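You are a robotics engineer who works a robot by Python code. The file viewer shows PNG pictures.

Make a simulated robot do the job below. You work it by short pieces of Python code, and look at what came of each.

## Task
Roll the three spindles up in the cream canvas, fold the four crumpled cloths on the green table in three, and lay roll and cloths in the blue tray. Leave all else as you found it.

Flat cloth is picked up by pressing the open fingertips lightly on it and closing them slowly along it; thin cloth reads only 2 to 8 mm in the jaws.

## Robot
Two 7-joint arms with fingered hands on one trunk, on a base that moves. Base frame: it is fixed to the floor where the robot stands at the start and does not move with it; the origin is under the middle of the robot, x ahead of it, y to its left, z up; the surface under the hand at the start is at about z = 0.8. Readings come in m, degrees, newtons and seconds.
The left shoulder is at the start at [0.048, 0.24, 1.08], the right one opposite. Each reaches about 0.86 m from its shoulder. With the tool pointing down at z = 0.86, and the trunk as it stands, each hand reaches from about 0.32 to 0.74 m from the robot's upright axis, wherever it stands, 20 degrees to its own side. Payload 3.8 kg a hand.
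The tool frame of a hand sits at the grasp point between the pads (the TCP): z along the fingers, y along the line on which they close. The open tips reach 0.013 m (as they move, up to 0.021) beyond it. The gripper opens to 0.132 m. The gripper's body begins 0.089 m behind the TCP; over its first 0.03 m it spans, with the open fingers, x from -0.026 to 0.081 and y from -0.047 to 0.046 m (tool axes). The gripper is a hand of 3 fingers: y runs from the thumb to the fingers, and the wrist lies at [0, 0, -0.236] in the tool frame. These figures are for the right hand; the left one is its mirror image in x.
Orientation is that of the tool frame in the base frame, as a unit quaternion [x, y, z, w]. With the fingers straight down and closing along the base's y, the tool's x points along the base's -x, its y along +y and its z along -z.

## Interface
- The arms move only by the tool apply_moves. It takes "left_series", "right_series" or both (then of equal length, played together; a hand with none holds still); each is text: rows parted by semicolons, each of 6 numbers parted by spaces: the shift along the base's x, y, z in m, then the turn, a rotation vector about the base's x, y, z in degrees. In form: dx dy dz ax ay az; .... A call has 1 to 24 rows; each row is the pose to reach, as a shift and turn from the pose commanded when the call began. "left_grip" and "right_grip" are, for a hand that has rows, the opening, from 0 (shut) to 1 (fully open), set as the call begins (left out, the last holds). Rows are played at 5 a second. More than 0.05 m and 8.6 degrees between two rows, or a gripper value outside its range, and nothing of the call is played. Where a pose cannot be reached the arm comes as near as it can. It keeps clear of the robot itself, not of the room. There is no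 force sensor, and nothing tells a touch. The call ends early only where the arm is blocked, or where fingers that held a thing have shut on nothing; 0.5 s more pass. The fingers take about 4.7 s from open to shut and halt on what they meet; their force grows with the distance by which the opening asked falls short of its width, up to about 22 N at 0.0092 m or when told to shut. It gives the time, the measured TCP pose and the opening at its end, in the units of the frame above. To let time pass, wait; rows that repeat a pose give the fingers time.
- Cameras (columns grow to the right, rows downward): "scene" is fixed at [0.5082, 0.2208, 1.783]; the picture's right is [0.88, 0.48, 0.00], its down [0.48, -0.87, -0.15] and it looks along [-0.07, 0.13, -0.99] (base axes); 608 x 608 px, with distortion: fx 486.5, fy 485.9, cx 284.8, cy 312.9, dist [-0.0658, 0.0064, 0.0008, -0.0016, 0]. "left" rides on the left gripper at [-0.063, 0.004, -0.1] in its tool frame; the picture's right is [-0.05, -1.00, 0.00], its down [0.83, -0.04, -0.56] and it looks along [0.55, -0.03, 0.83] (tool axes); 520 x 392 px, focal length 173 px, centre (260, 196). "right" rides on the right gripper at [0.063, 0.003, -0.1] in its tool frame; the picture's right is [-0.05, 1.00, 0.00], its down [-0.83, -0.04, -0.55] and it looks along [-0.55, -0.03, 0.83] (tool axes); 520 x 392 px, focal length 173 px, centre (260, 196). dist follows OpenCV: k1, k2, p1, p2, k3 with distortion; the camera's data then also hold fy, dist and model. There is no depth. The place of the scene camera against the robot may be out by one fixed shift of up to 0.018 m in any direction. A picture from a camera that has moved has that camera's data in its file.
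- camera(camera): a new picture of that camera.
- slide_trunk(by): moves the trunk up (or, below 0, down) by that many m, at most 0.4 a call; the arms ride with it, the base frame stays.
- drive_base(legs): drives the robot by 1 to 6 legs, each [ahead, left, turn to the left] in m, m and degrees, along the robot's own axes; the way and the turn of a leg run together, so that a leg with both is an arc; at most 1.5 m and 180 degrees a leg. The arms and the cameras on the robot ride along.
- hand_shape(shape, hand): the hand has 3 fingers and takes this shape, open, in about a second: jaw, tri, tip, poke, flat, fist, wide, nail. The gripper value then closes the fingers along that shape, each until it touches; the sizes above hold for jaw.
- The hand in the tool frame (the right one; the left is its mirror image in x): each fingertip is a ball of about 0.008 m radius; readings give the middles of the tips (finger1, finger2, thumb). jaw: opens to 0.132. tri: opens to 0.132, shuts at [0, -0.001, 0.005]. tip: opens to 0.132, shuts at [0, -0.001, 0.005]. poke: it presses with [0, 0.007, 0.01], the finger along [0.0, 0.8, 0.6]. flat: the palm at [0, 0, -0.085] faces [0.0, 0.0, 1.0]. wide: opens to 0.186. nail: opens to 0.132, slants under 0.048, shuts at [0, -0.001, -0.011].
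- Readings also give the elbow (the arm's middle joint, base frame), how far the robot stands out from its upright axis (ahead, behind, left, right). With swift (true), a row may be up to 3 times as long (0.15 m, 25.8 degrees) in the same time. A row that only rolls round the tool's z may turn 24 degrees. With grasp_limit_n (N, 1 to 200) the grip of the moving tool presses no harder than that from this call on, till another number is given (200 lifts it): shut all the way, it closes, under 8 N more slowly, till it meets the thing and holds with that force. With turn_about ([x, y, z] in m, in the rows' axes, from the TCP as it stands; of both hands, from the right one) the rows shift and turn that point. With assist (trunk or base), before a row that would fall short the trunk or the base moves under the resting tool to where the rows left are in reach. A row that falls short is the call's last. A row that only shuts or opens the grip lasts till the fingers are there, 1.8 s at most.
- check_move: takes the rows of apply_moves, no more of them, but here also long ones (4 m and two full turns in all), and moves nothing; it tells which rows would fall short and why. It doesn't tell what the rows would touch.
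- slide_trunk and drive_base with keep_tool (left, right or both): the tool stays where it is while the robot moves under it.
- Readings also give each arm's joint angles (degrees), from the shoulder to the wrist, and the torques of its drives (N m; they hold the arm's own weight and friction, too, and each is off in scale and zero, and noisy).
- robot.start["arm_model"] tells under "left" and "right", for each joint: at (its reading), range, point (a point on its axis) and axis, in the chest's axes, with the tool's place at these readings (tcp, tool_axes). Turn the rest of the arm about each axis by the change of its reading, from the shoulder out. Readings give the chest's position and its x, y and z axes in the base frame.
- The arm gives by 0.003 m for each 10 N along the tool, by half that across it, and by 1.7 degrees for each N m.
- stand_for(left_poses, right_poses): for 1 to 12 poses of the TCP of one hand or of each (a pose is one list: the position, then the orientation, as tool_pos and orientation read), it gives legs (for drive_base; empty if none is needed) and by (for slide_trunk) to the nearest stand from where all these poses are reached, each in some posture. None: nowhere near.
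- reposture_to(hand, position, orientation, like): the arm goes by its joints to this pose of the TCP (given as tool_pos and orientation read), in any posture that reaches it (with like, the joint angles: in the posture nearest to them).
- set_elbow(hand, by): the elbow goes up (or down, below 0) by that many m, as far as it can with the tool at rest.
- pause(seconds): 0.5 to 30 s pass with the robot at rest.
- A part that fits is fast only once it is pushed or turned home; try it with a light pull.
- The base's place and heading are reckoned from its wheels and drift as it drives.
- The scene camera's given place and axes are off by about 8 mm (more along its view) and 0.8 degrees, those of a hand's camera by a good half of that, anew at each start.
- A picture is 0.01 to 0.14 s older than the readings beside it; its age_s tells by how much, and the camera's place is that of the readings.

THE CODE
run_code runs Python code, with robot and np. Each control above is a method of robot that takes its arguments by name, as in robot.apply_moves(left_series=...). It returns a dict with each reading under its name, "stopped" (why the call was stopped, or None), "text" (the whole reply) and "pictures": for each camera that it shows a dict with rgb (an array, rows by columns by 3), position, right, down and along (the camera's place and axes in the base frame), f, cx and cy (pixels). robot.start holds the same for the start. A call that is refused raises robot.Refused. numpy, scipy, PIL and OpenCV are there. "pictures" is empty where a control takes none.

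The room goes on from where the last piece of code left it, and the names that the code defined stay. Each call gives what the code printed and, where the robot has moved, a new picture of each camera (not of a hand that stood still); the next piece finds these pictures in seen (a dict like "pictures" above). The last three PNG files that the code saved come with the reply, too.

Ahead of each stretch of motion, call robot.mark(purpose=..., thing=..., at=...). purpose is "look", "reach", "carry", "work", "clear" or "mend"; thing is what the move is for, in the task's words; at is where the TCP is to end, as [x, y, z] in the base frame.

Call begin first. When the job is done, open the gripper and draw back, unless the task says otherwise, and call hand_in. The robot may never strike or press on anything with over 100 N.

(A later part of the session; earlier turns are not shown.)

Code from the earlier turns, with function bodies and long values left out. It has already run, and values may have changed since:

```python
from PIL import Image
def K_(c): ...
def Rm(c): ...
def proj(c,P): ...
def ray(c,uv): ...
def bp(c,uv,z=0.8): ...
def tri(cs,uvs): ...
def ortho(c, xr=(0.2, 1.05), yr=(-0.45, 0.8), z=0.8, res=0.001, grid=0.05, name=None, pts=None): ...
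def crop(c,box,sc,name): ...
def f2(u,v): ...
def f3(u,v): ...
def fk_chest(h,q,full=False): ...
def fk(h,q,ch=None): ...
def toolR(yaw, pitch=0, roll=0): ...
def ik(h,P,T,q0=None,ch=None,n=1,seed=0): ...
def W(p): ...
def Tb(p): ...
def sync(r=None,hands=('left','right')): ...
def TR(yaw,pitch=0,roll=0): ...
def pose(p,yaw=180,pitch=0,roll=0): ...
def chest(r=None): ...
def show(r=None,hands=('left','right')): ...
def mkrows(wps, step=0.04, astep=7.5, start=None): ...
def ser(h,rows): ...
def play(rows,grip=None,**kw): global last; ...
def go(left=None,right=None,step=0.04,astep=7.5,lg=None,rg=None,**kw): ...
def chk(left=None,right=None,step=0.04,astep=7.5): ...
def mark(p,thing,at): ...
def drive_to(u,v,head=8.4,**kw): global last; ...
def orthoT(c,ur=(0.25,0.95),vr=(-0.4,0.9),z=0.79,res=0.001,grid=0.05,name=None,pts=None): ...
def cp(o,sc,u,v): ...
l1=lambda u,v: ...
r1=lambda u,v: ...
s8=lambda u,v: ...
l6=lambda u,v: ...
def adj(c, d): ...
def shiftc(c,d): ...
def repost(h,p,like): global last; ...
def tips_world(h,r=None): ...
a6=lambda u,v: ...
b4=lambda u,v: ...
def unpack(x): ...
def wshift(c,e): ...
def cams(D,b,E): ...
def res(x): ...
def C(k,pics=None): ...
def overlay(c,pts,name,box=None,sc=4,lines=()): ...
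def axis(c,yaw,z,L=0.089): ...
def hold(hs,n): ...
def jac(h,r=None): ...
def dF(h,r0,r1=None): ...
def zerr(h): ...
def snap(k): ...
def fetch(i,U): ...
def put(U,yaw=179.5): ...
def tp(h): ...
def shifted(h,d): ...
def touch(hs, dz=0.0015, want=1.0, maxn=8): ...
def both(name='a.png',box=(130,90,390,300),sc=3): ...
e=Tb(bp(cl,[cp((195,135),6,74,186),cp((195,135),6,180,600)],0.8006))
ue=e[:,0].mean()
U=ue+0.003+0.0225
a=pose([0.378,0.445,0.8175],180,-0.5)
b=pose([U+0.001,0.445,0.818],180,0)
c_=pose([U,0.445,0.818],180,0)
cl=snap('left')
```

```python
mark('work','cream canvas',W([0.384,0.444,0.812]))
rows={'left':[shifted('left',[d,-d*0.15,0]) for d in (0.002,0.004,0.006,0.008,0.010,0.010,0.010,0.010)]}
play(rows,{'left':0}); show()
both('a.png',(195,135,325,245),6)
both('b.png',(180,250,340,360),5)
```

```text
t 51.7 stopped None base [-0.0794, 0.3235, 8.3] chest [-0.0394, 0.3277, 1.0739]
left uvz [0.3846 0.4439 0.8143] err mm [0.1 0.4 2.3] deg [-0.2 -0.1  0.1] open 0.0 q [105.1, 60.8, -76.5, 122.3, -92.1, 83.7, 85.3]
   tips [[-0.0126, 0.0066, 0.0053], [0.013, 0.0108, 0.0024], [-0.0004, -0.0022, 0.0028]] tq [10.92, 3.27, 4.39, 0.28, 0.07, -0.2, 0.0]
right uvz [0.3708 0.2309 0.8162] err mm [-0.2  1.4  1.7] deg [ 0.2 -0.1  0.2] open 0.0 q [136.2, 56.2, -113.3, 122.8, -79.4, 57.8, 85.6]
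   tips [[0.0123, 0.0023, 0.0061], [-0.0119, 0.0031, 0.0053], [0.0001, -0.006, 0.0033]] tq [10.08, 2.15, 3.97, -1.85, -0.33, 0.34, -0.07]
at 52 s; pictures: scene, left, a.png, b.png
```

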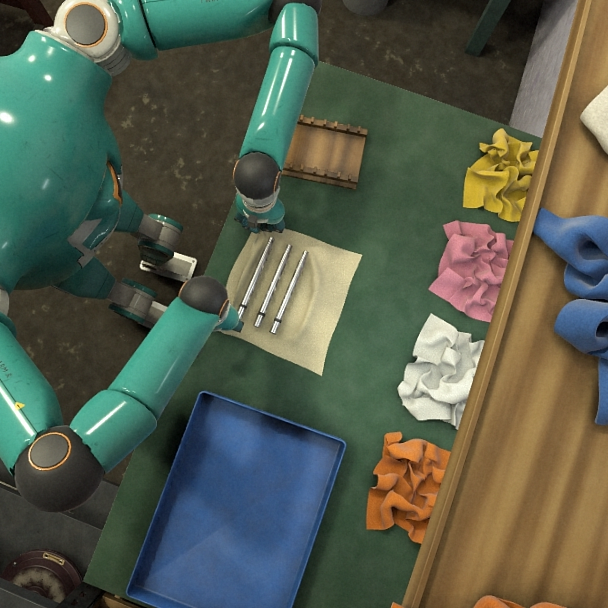

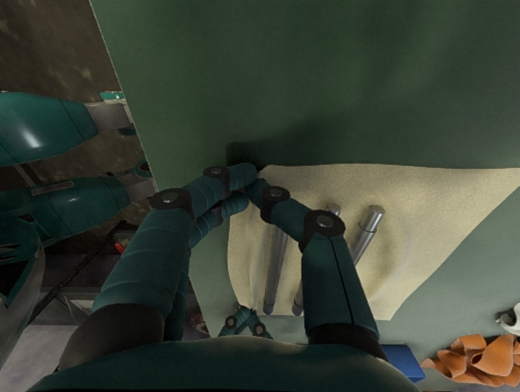

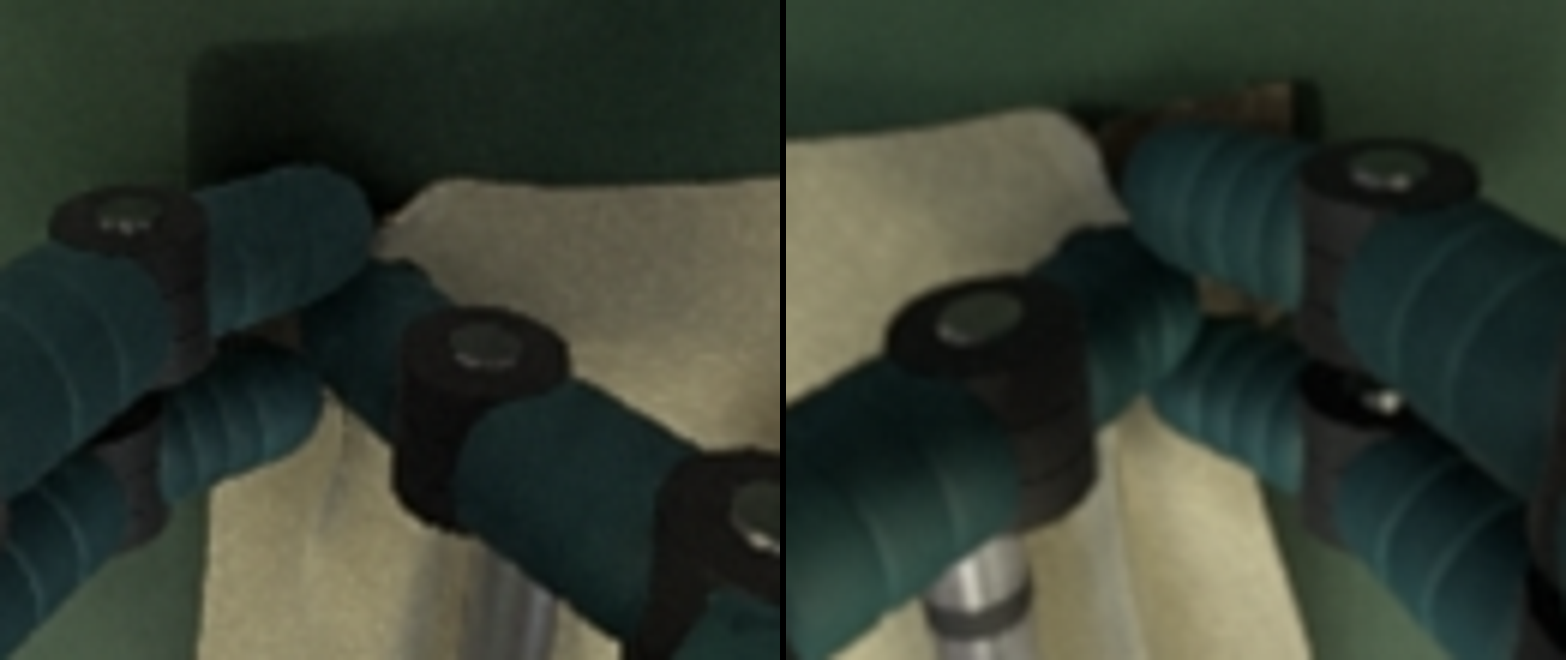

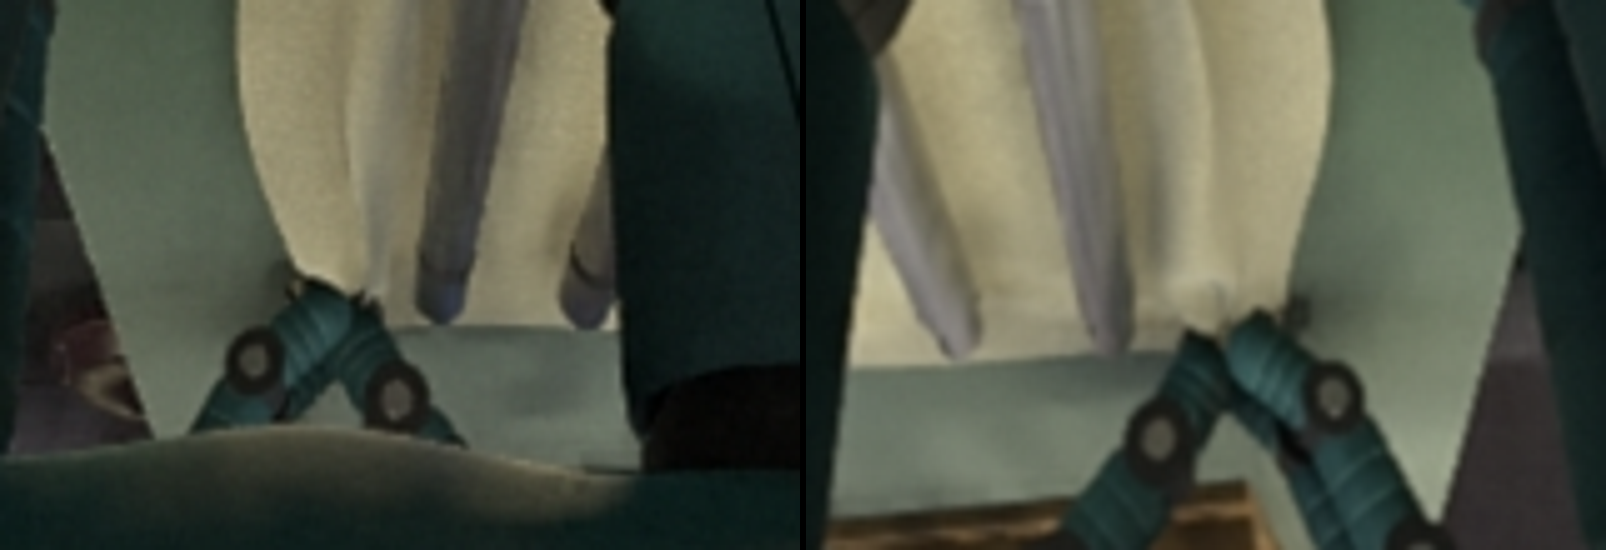

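```python
mark('work','cream canvas',W([0.392,0.444,0.834]))
go(left=[pose([0.386,0.4435,0.822],180,0),pose([0.392,0.4435,0.834],180,-4)],right=[pose([0.374,0.2295,0.824],180,-1),pose([0.384,0.2295,0.836],180,-4)],step=0.005); show()
both('a.png',(160,110,360,270),4)
both('b.png',(180,250,340,360),5)
```

```text
t 53.3 stopped None base [-0.0794, 0.3235, 8.3] chest [-0.0387, 0.3276, 1.0738]
left uvz [0.3919 0.4436 0.8346] err mm [-0.1  0.1  0.6] deg [-0.1  0.2  0.1] open 0.0 q [106.7, 60.5, -74.6, 117.5, -85.2, 86.4, 80.8]
   tips [[-0.0115, 0.0051, 0.0051], [0.013, 0.0108, 0.0024], [0.0006, -0.0001, 0.0013]] tq [13.55, 3.35, 6.23, -0.13, 0.16, 0.09, 0.01]
right uvz [0.383  0.2302 0.8357] err mm [-1.   0.7 -0.3] deg [ 0.1 -0.   0.1] open 0.0 q [136.4, 57.2, -110.9, 118.2, -72.3, 61.8, 78.5]
   tips [[0.0123, 0.0023, 0.0061], [-0.0117, 0.0031, 0.0051], [0.0001, -0.006, 0.0033]] tq [11.83, 2.74, 6.15, -2.4, -0.03, 0.25, -0.14]
at 53 s; pictures: scene, right, left, a.png, b.png
```

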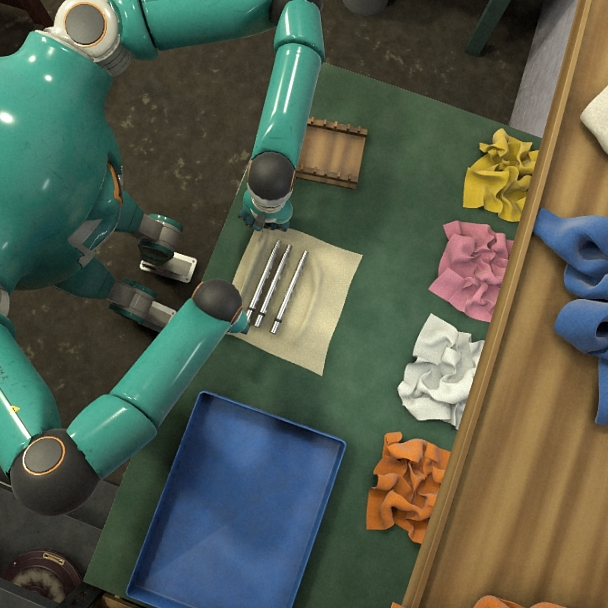

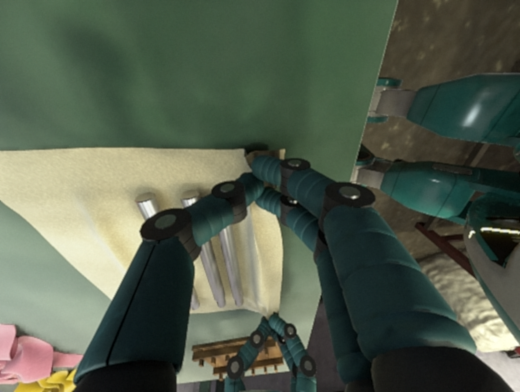

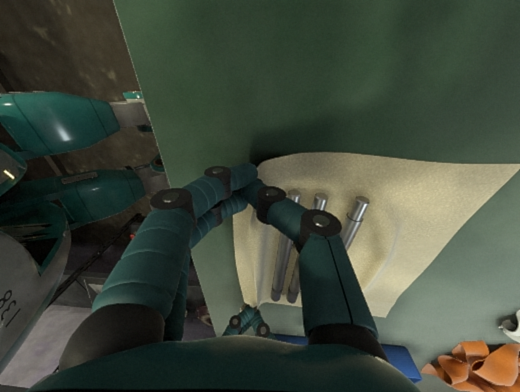

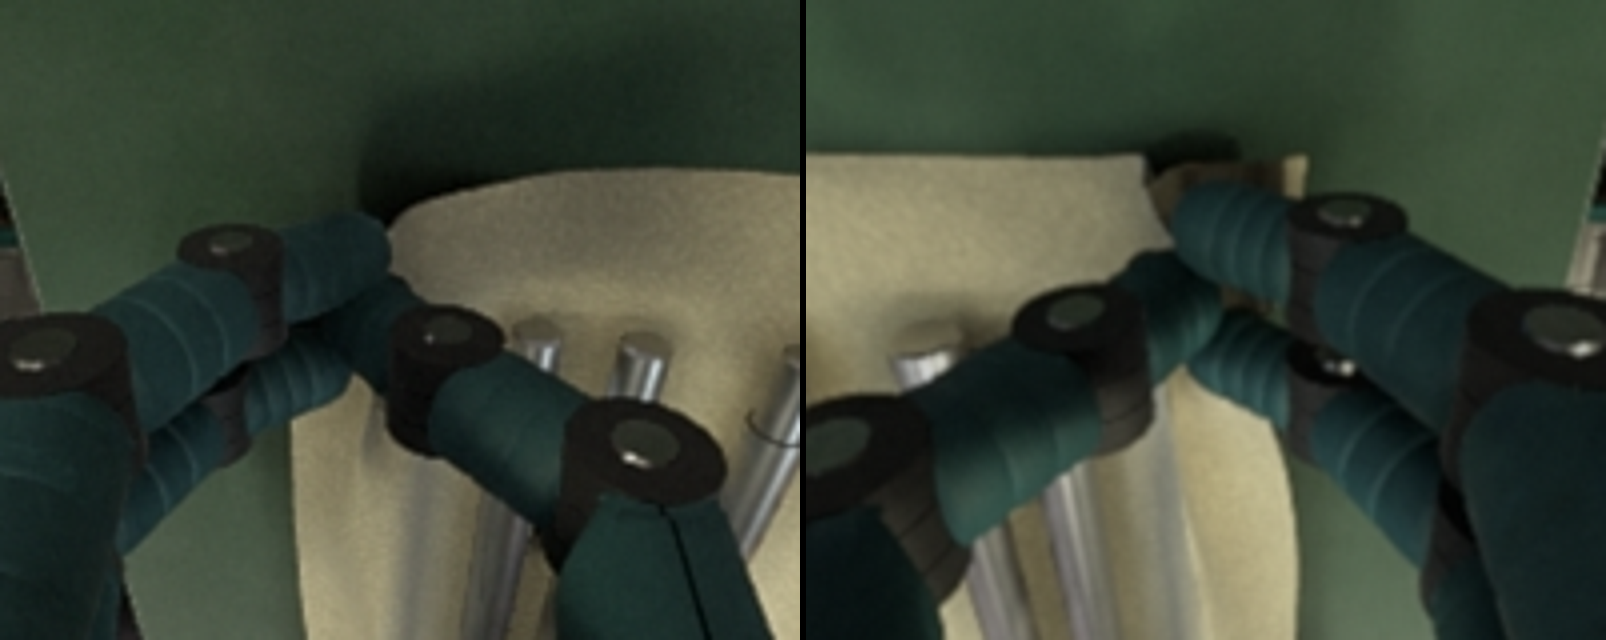

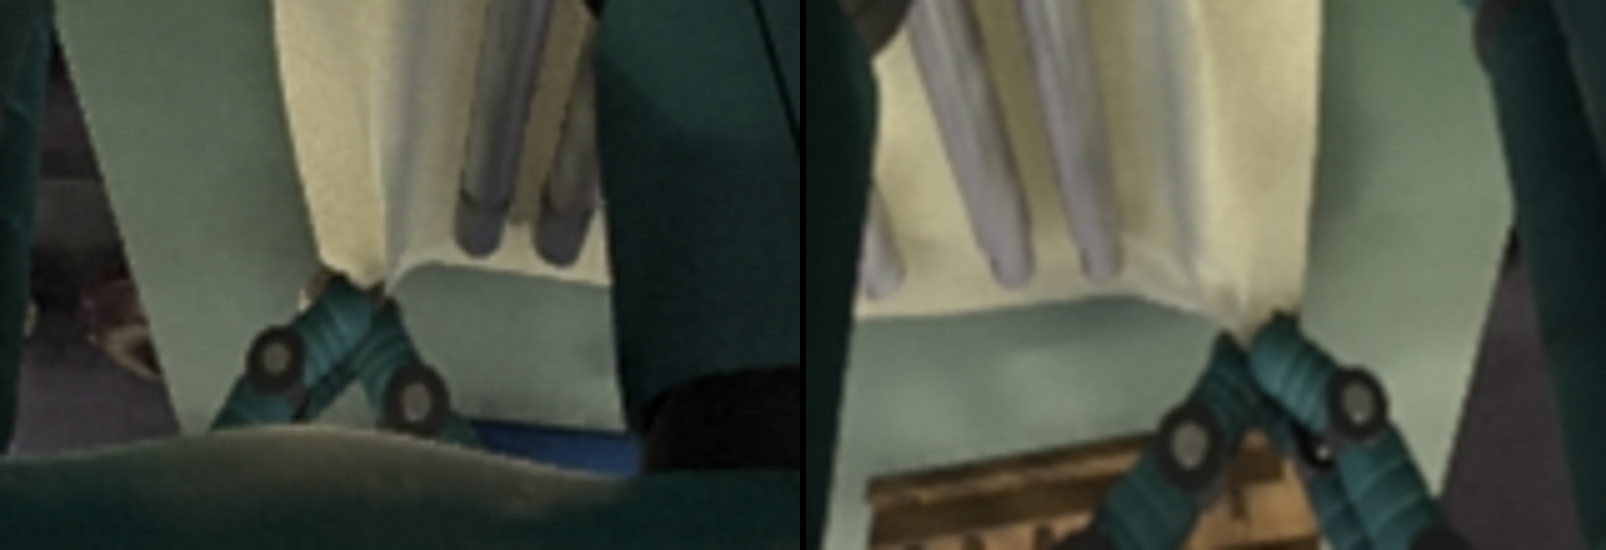

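```python
def LR(u,z,pitch,vl=0.445,vr=0.228,ol=0.011,orr=-0.001,zr=0.0018):
    return pose([u+ol,vl,z],180,pitch),pose([u+orr,vr,z+zr],180,pitch)
def go2(wp,**kw): return go(left=[w[0] for w in wp],right=[w[1] for w in wp],**kw)
mark('work','cream canvas',W([0.50,0.445,0.834]))
go2([LR(0.41,0.843,-8),LR(0.45,0.843,-12),LR(0.487,0.835,-14)],step=0.009); show()
both('a.png',(130,90,390,350),3)
_=orthoT(snap('scene'),(0.3,0.66),(0.15,0.52),z=0.81,res=0.0004,grid=0.02,name='o.png')
```

```text
t 56.4 stopped None base [-0.0794, 0.3235, 8.3] chest [-0.0396, 0.3274, 1.0768]
left uvz [0.4978 0.4454 0.8345] err mm [-0.2  0.4 -0.5] deg [-0.2  0.1  0.1] open 0.0 q [108.1, 48.4, -75.5, 79.6, -77.6, 94.6, 55.1]
   tips [[-0.0115, 0.0051, 0.0051], [0.013, 0.0108, 0.0024], [0.0006, 0.0016, 0.0015]] tq [16.95, 5.16, 6.26, 0.29, 0.14, 0.11, 0.11]
right uvz [0.4857 0.2289 0.8363] err mm [-0.3  0.9 -0.5] deg [-0.3 -0.3  0.1] open 0.0 q [127.2, 47.6, -105.9, 82.7, -58.4, 77.0, 51.8]
   tips [[0.0123, 0.0023, 0.0061], [-0.0117, 0.0031, 0.0051], [0.0001, -0.006, 0.0033]] tq [14.88, 3.95, 6.05, -3.13, -0.05, 0.37, -0.09]
at 56 s; pictures: scene, right, left, a.png, o.png
```

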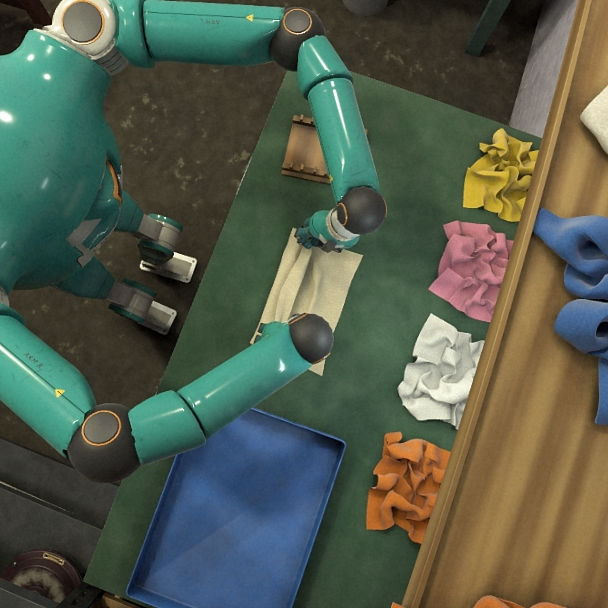

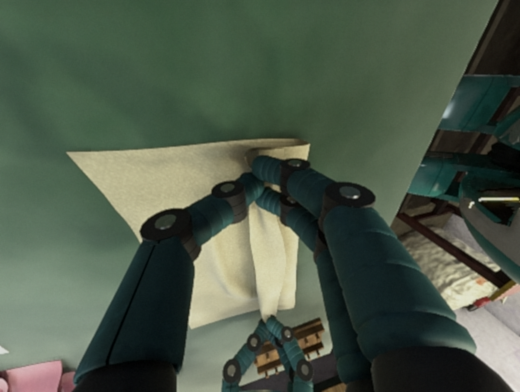

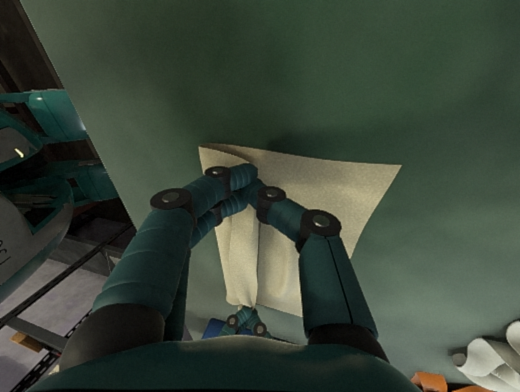

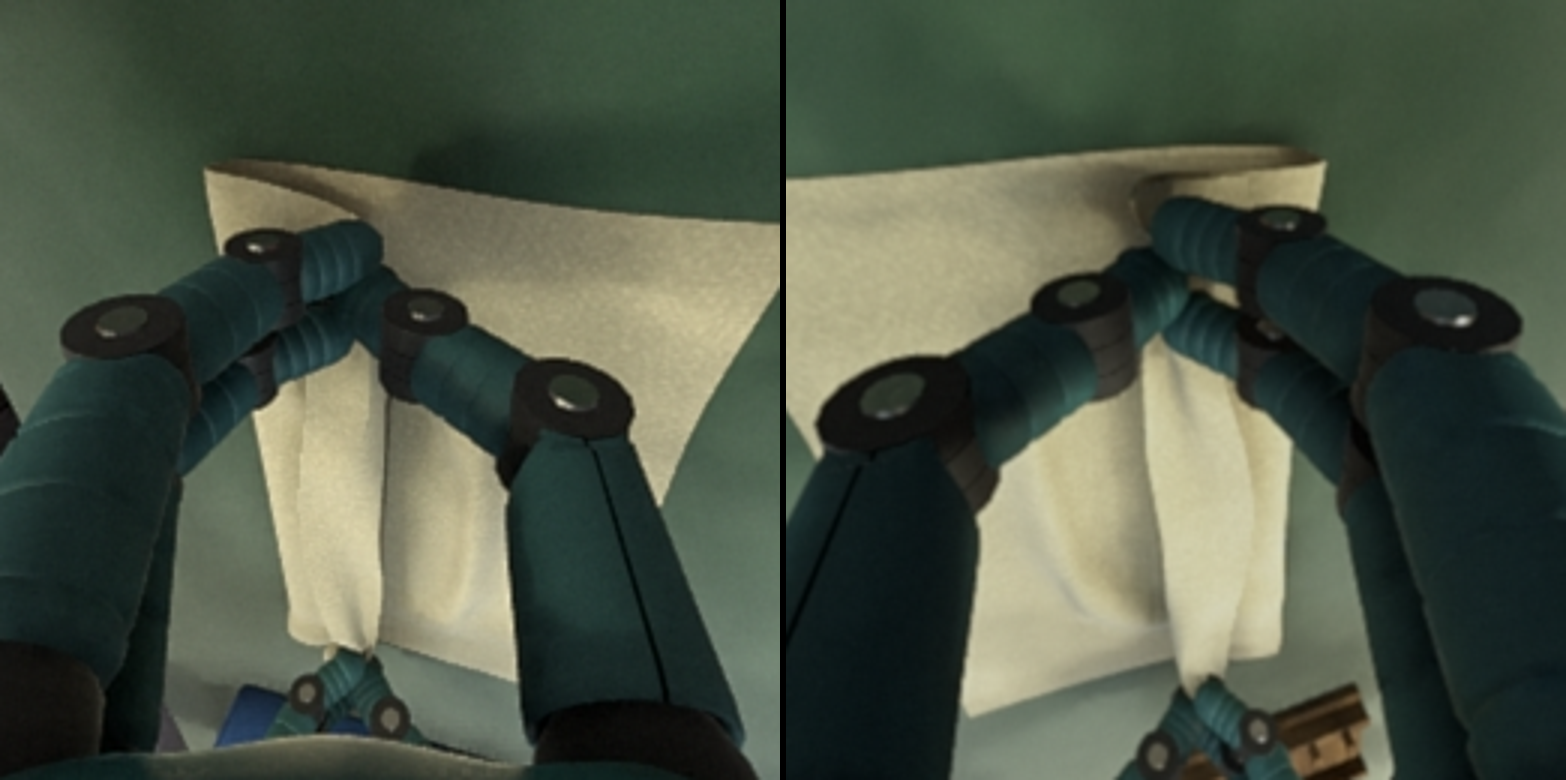

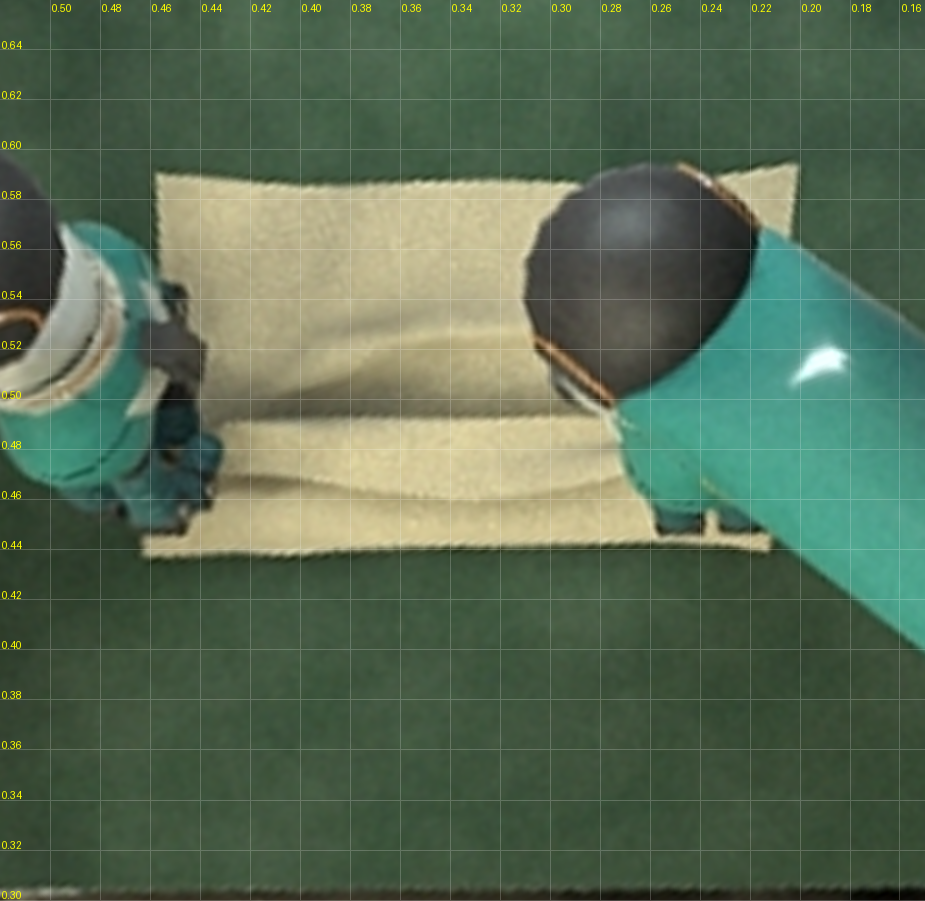

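```python
mark('work','cream canvas',W([0.51,0.445,0.82]))
go2([LR(0.495,0.828,-14),LR(0.499,0.820,-12)],step=0.006)
mark('clear','cream canvas',W([0.55,0.445,0.84]))
wp=[LR(0.501,0.8195,-10),LR(0.504,0.8195,-8),LR(0.508,0.8195,-6),LR(0.513,0.8195,-4),LR(0.521,0.820,-2),LR(0.531,0.822,0),LR(0.541,0.828,0),LR(0.548,0.838,0),LR(0.552,0.845,0)]
play({'left':[w[0] for w in wp],'right':[w[1] for w in wp]},{'left':0.23,'right':0.23}); show()
both('a.png',(100,90,420,350),2)
_=orthoT(snap('scene'),(0.3,0.66),(0.15,0.52),z=0.81,res=0.0004,grid=0.02,name='o.png')
```

```text
t 60.0 stopped None base [-0.0794, 0.3235, 8.3] chest [-0.0385, 0.3277, 1.0731]
left uvz [0.5632 0.445  0.8457] err mm [ 0.2 -0.   0.7] deg [0.  0.2 0. ] open 0.0314 q [111.7, 48.4, -76.8, 77.4, -86.6, 87.6, 53.6]
   tips [[-0.013, 0.0226, 0.0048], [0.0119, 0.0227, 0.0049], [0.0001, -0.0247, 0.0033]] tq [17.26, 5.03, 6.3, 0.19, -0.05, 0.04, 0.07]
right uvz [0.5508 0.2289 0.847 ] err mm [-0.2  0.9  0.2] deg [-0.2  0.   0.1] open 0.0318 q [130.9, 47.1, -108.3, 80.3, -65.9, 69.6, 52.5]
   tips [[0.0117, 0.0235, 0.0046], [-0.0124, 0.0233, 0.005], [0.0002, -0.024, 0.0038]] tq [15.57, 3.96, 5.92, -3.16, -0.1, 0.13, -0.15]
at 60 s; pictures: scene, right, left, a.png, o.png
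```

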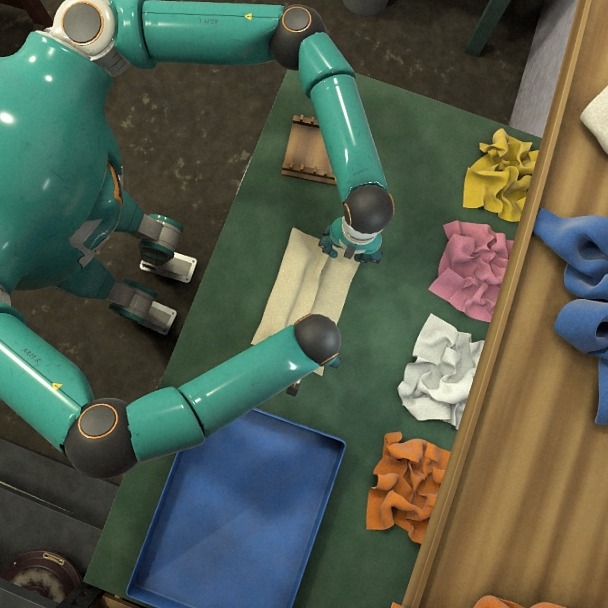

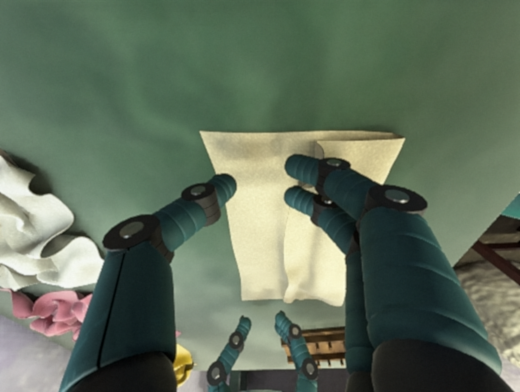

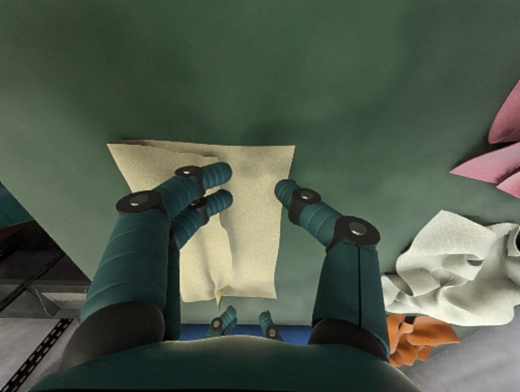

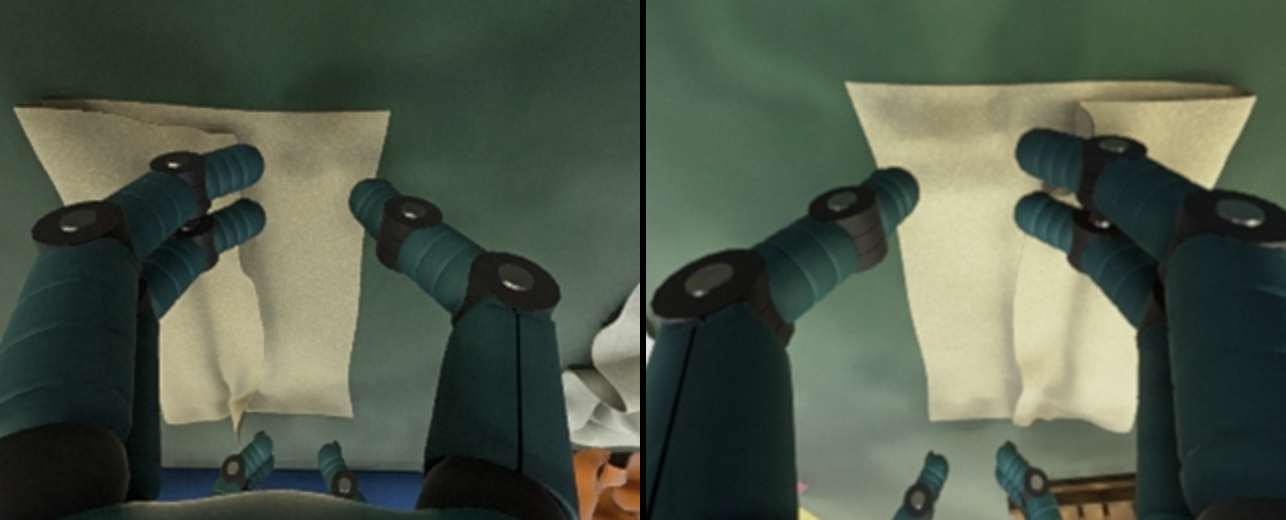

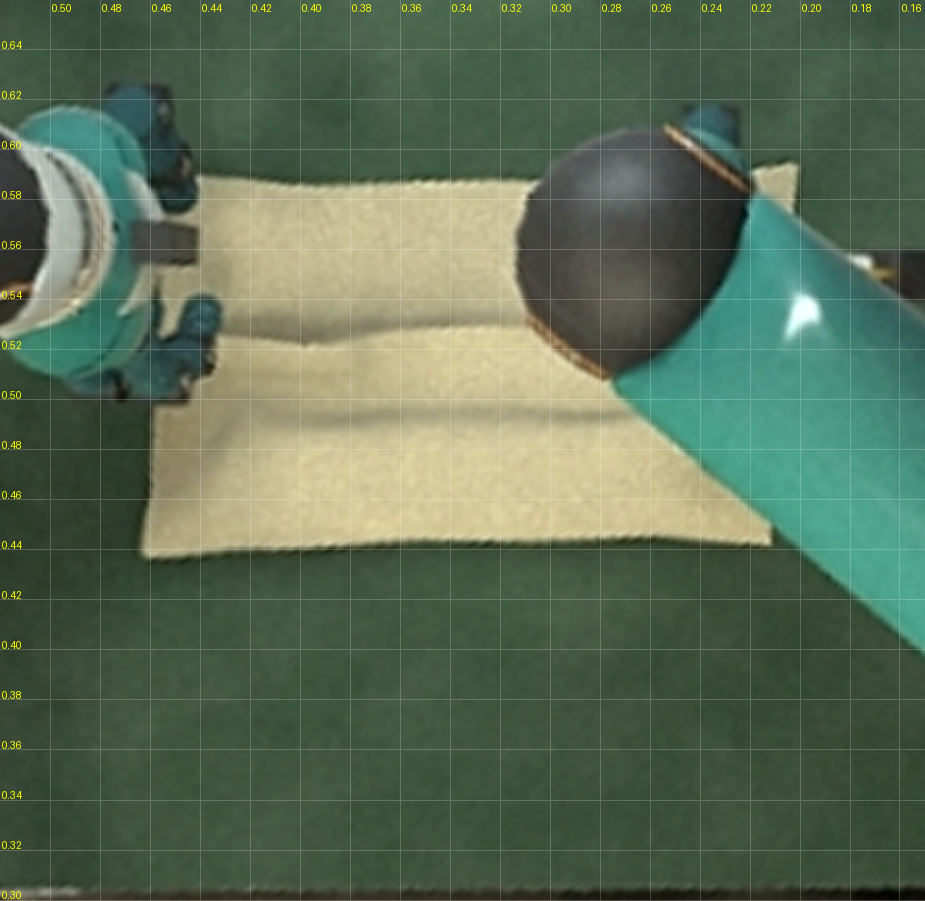

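```python
def orth2(ur,vl,vr,z=0.801,res=0.00025,grid=0.02,name='a.png'):
    orthoT(snap('left'),ur,vl,z=z,res=res,grid=grid,name='_l.png',pts=Tb(tips_world('left')))
    orthoT(snap('right'),ur,vr,z=z+0.001,res=res,grid=grid,name='_r.png',pts=Tb(tips_world('right')))
    a,b=Image.open('_l.png'),Image.open('_r.png'); O=Image.new('RGB',(a.size[0]+b.size[0]+6,a.size[1])); O.paste(a,(0,0)); O.paste(b,(a.size[0]+6,0))
    import os; os.remove('_l.png'); os.remove('_r.png'); O.save(name)
orth2((0.43,0.63),(0.33,0.50),(0.17,0.34))
both('b.png',(170,240,340,350),5)
```

```text
at 60 s; pictures: a.png, b.png
```

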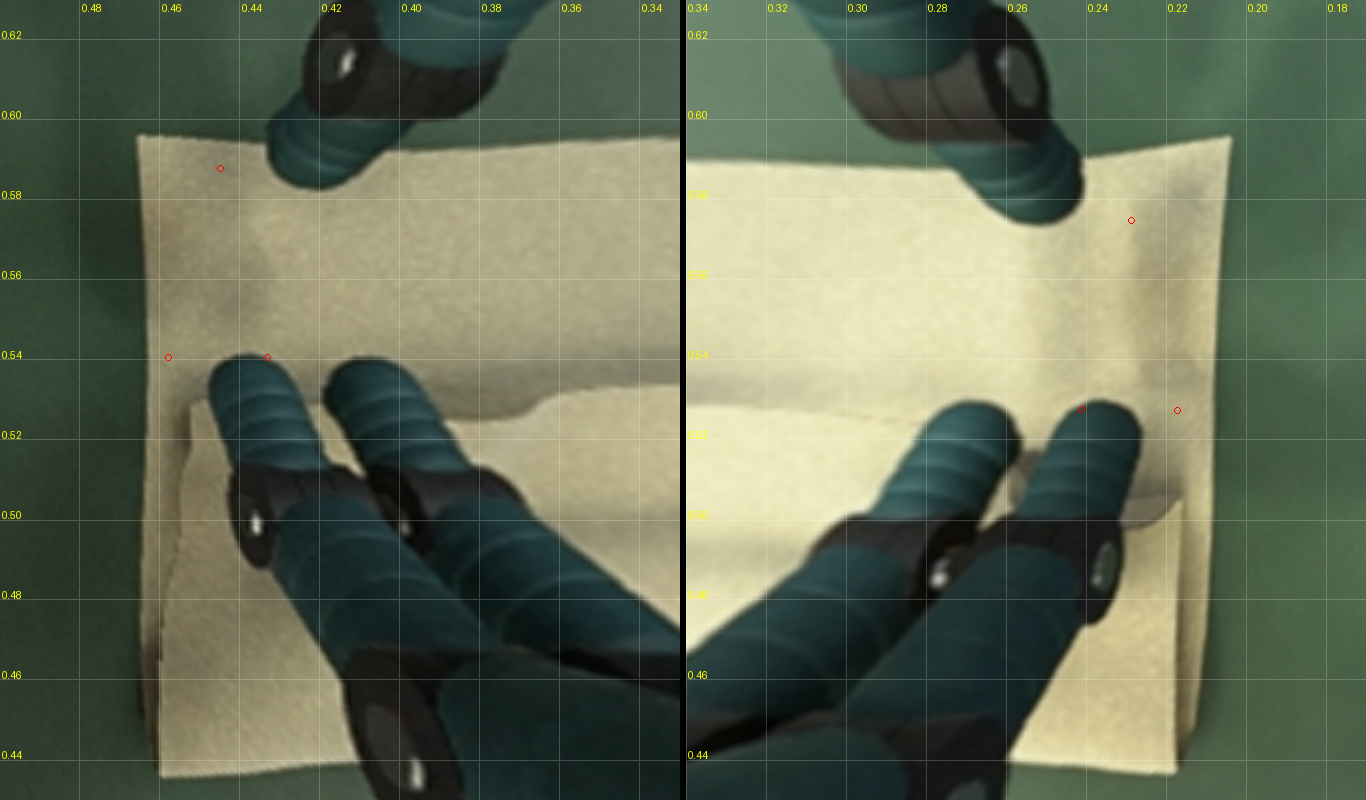

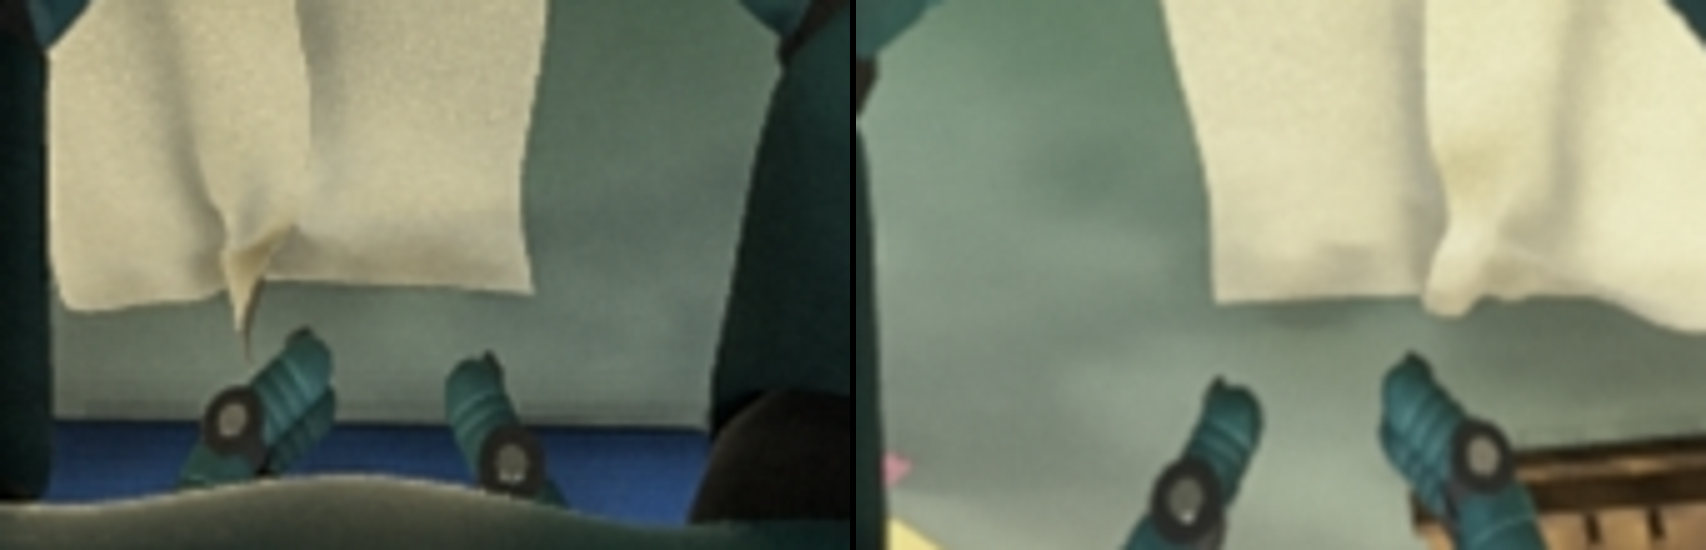

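```python
mark('reach','cream canvas',W([0.564,0.444,0.812]))
go(left=[pose([0.564,0.444,0.825]),pose([0.564,0.444,0.8135])],right=[pose([0.5625,0.2275,0.827]),pose([0.5625,0.2265,0.8155])],step=[0.013,0.006])
print(zerr('left'),zerr('right'))
touch(['left','right'],want=1.6); show()
mark('work','cream canvas',W([0.558,0.444,0.812]))
rows={h:[shifted(h,[-d,0,0]) for d in (0.001,0.002,0.003,0.004,0.005,0.005,0.005,0.005)] for h in('left','right')}
play(rows,{'left':0,'right':0}); show()
both('a.png',(195,135,325,245),6)
both('b.png',(180,250,340,360),5)
```

```text
0.8000000000000229 0.49999999999994493
{'left': (np.float64(0.812), np.float64(2.2)), 'right': (np.float64(0.814), np.float64(1.7))}
t 61.6 stopped None base [-0.0794, 0.3235, 8.3] chest [-0.039, 0.3277, 1.0732]
left uvz [0.5634 0.4449 0.8142] err mm [-0.6  0.9  2.2] deg [0.1 0.1 0. ] open 0.0314 q [109.1, 47.2, -77.8, 76.8, -88.5, 84.9, 53.5]
   tips [[-0.013, 0.0226, 0.0048], [0.0119, 0.0227, 0.0049], [0.0001, -0.0247, 0.0033]] tq [14.39, 3.77, 5.03, 0.15, -0.13, -0.3, 0.1]
right uvz [0.5617 0.2279 0.8157] err mm [-0.8  1.4  1.7] deg [-0.1 -0.1  0. ] open 0.0318 q [127.3, 44.9, -108.6, 76.7, -67.3, 67.4, 51.0]
   tips [[0.0117, 0.0235, 0.0046], [-0.0124, 0.0233, 0.005], [0.0002, -0.024, 0.0038]] tq [13.94, 2.81, 5.23, -3.17, -0.21, 0.01, -0.06]
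t 63.7 stopped None base [-0.0795, 0.3235, 8.3] chest [-0.0403, 0.3275, 1.0731]
left uvz [0.5576 0.444  0.816 ] err mm [-1.4  0.   4. ] deg [ 0.2 -0.   0. ] open 0.0 q [109.0, 47.8, -77.7, 78.5, -88.6, 84.9, 54.5]
   tips [[-0.0125, 0.0053, 0.0061], [0.0119, 0.0056, 0.0062], [0.0, -0.0078, 0.0056]] tq [13.98, 3.76, 3.84, 0.04, -0.3, -0.23, 0.09]
right uvz [0.5553 0.2279 0.8178] err mm [-2.2  1.4  3.8] deg [-0.1 -0.1  0.1] open 0.0 q [127.7, 45.5, -108.7, 78.2, -67.4, 67.3, 51.9]
   tips [[0.0123, 0.0079, 0.0071], [-0.0124, 0.0078, 0.0069], [-0.0001, -0.0131, 0.0054]] tq [13.28, 2.94, 4.15, -4.26, -0.5, -0.49, -0.18]
at 64 s; pictures: scene, right, left, a.png, b.png
```

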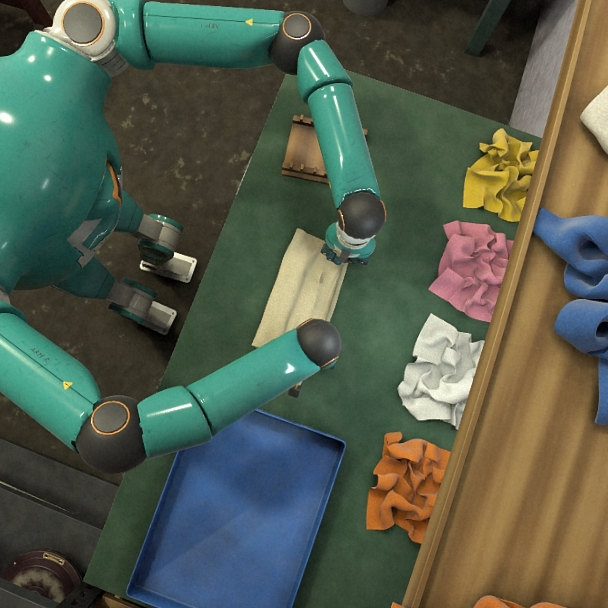

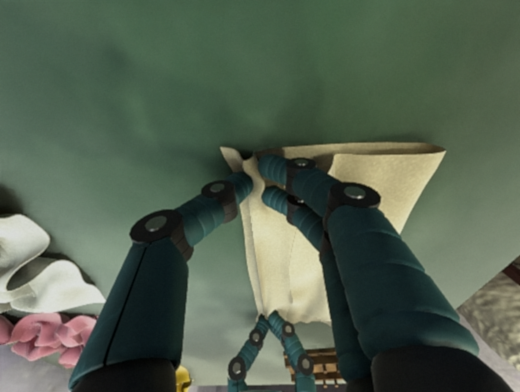

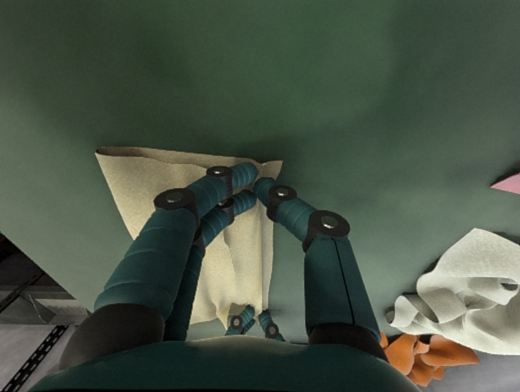

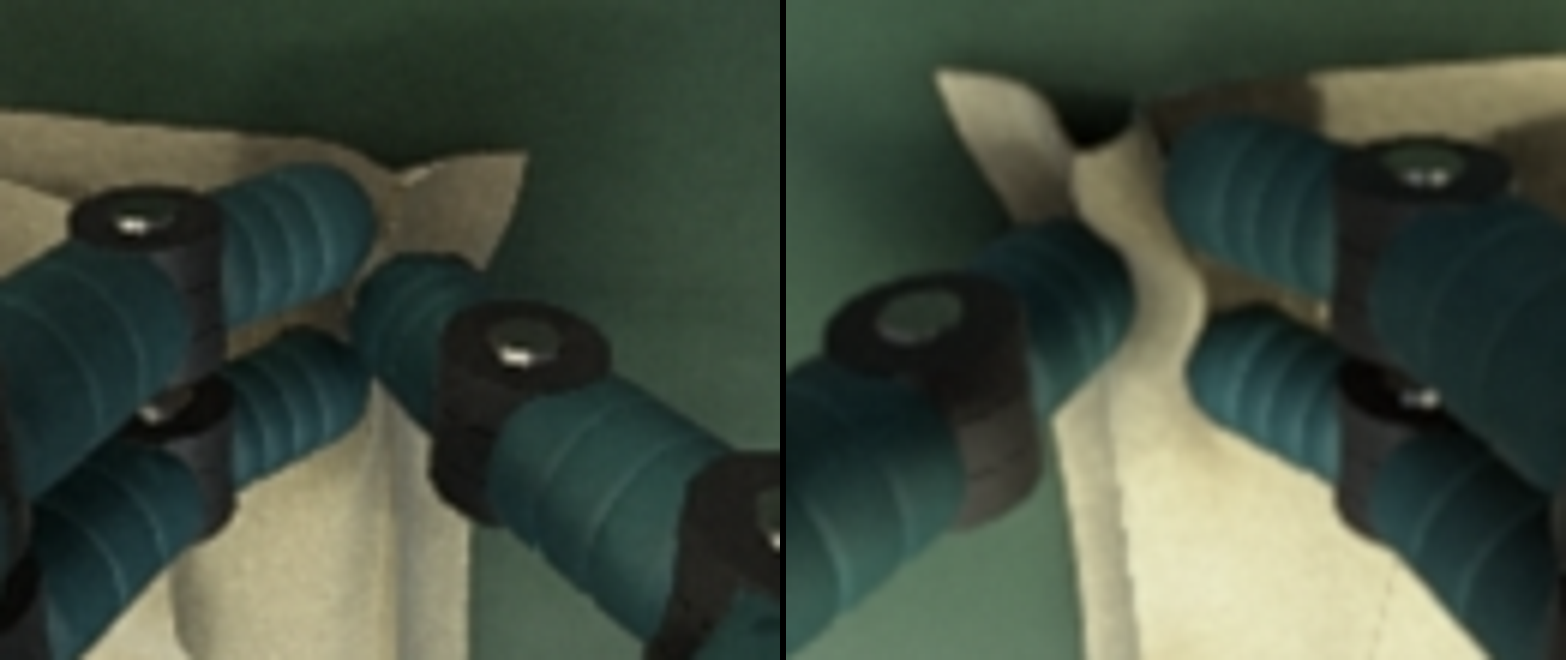

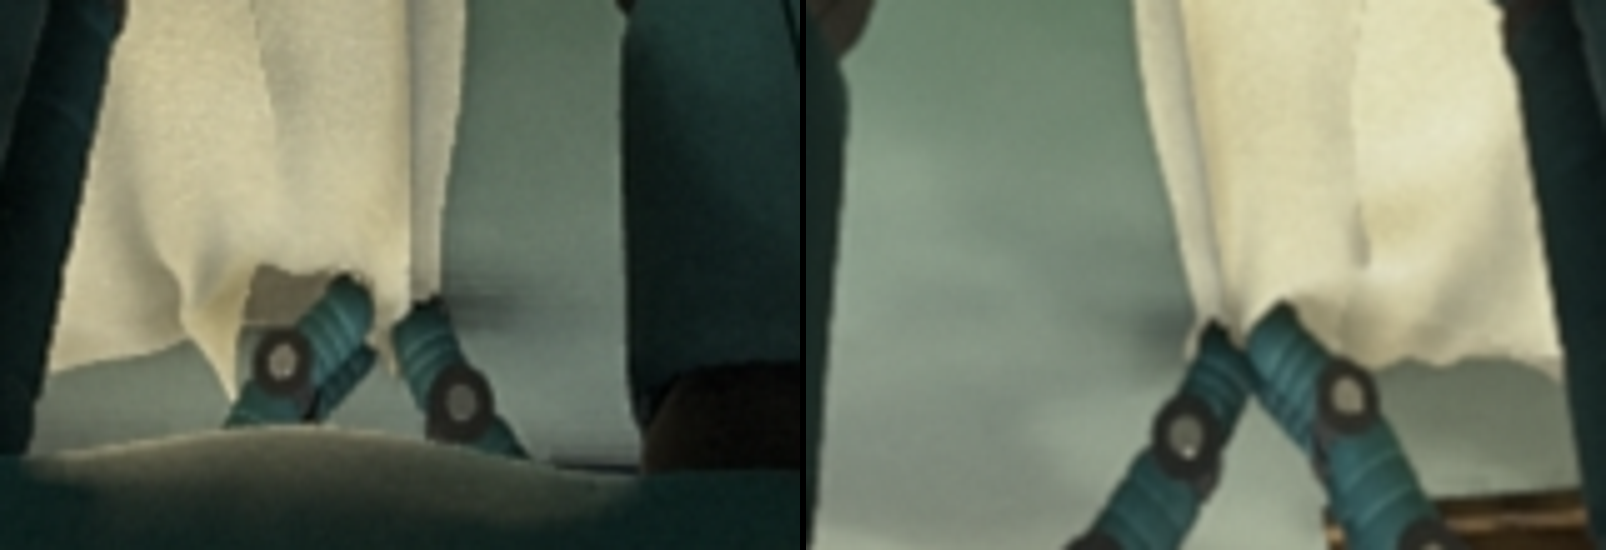

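```python
def LR2(u,h,pitch=0): return LR(u,0.805+h,pitch,vl=0.444,vr=0.2265,ol=0.004,orr=-0.002)
mark('work','cream canvas',W([0.521,0.444,0.886]))
go2([LR2(0.553,0.018),LR2(0.547,0.036),LR2(0.531,0.061),LR2(0.517,0.081)],step=0.008); show()
both('a.png',(130,90,390,350),3)
_=orthoT(snap('scene'),(0.3,0.66),(0.15,0.52),z=0.81,res=0.0004,grid=0.02,name='o.png')
```

```text
t 66.3 stopped None base [-0.0794, 0.3235, 8.3] chest [-0.039, 0.3277, 1.0732]
left uvz [0.52   0.4436 0.8863] err mm [-1.  -0.4  0.3] deg [-0.2  0.1 -0.1] open 0.0 q [113.9, 53.8, -74.3, 89.7, -84.0, 91.0, 61.3]
   tips [[-0.0124, 0.005, 0.0059], [0.0122, 0.0038, 0.0059], [0.0, -0.0068, 0.0055]] tq [15.84, 6.33, 5.96, -0.91, -0.33, 0.8, 0.06]
right uvz [0.5149 0.2281 0.8877] err mm [-0.1  1.6 -0.1] deg [0.  0.  0.1] open 0.0 q [136.5, 52.3, -108.0, 90.4, -65.0, 71.2, 57.7]
   tips [[0.0122, 0.0034, 0.005], [-0.0125, 0.0036, 0.0042], [-0.0005, -0.008, 0.0034]] tq [14.12, 4.56, 5.15, -4.31, -0.41, 1.02, -0.13]
at 67 s; pictures: scene, right, left, a.png, o.png
```

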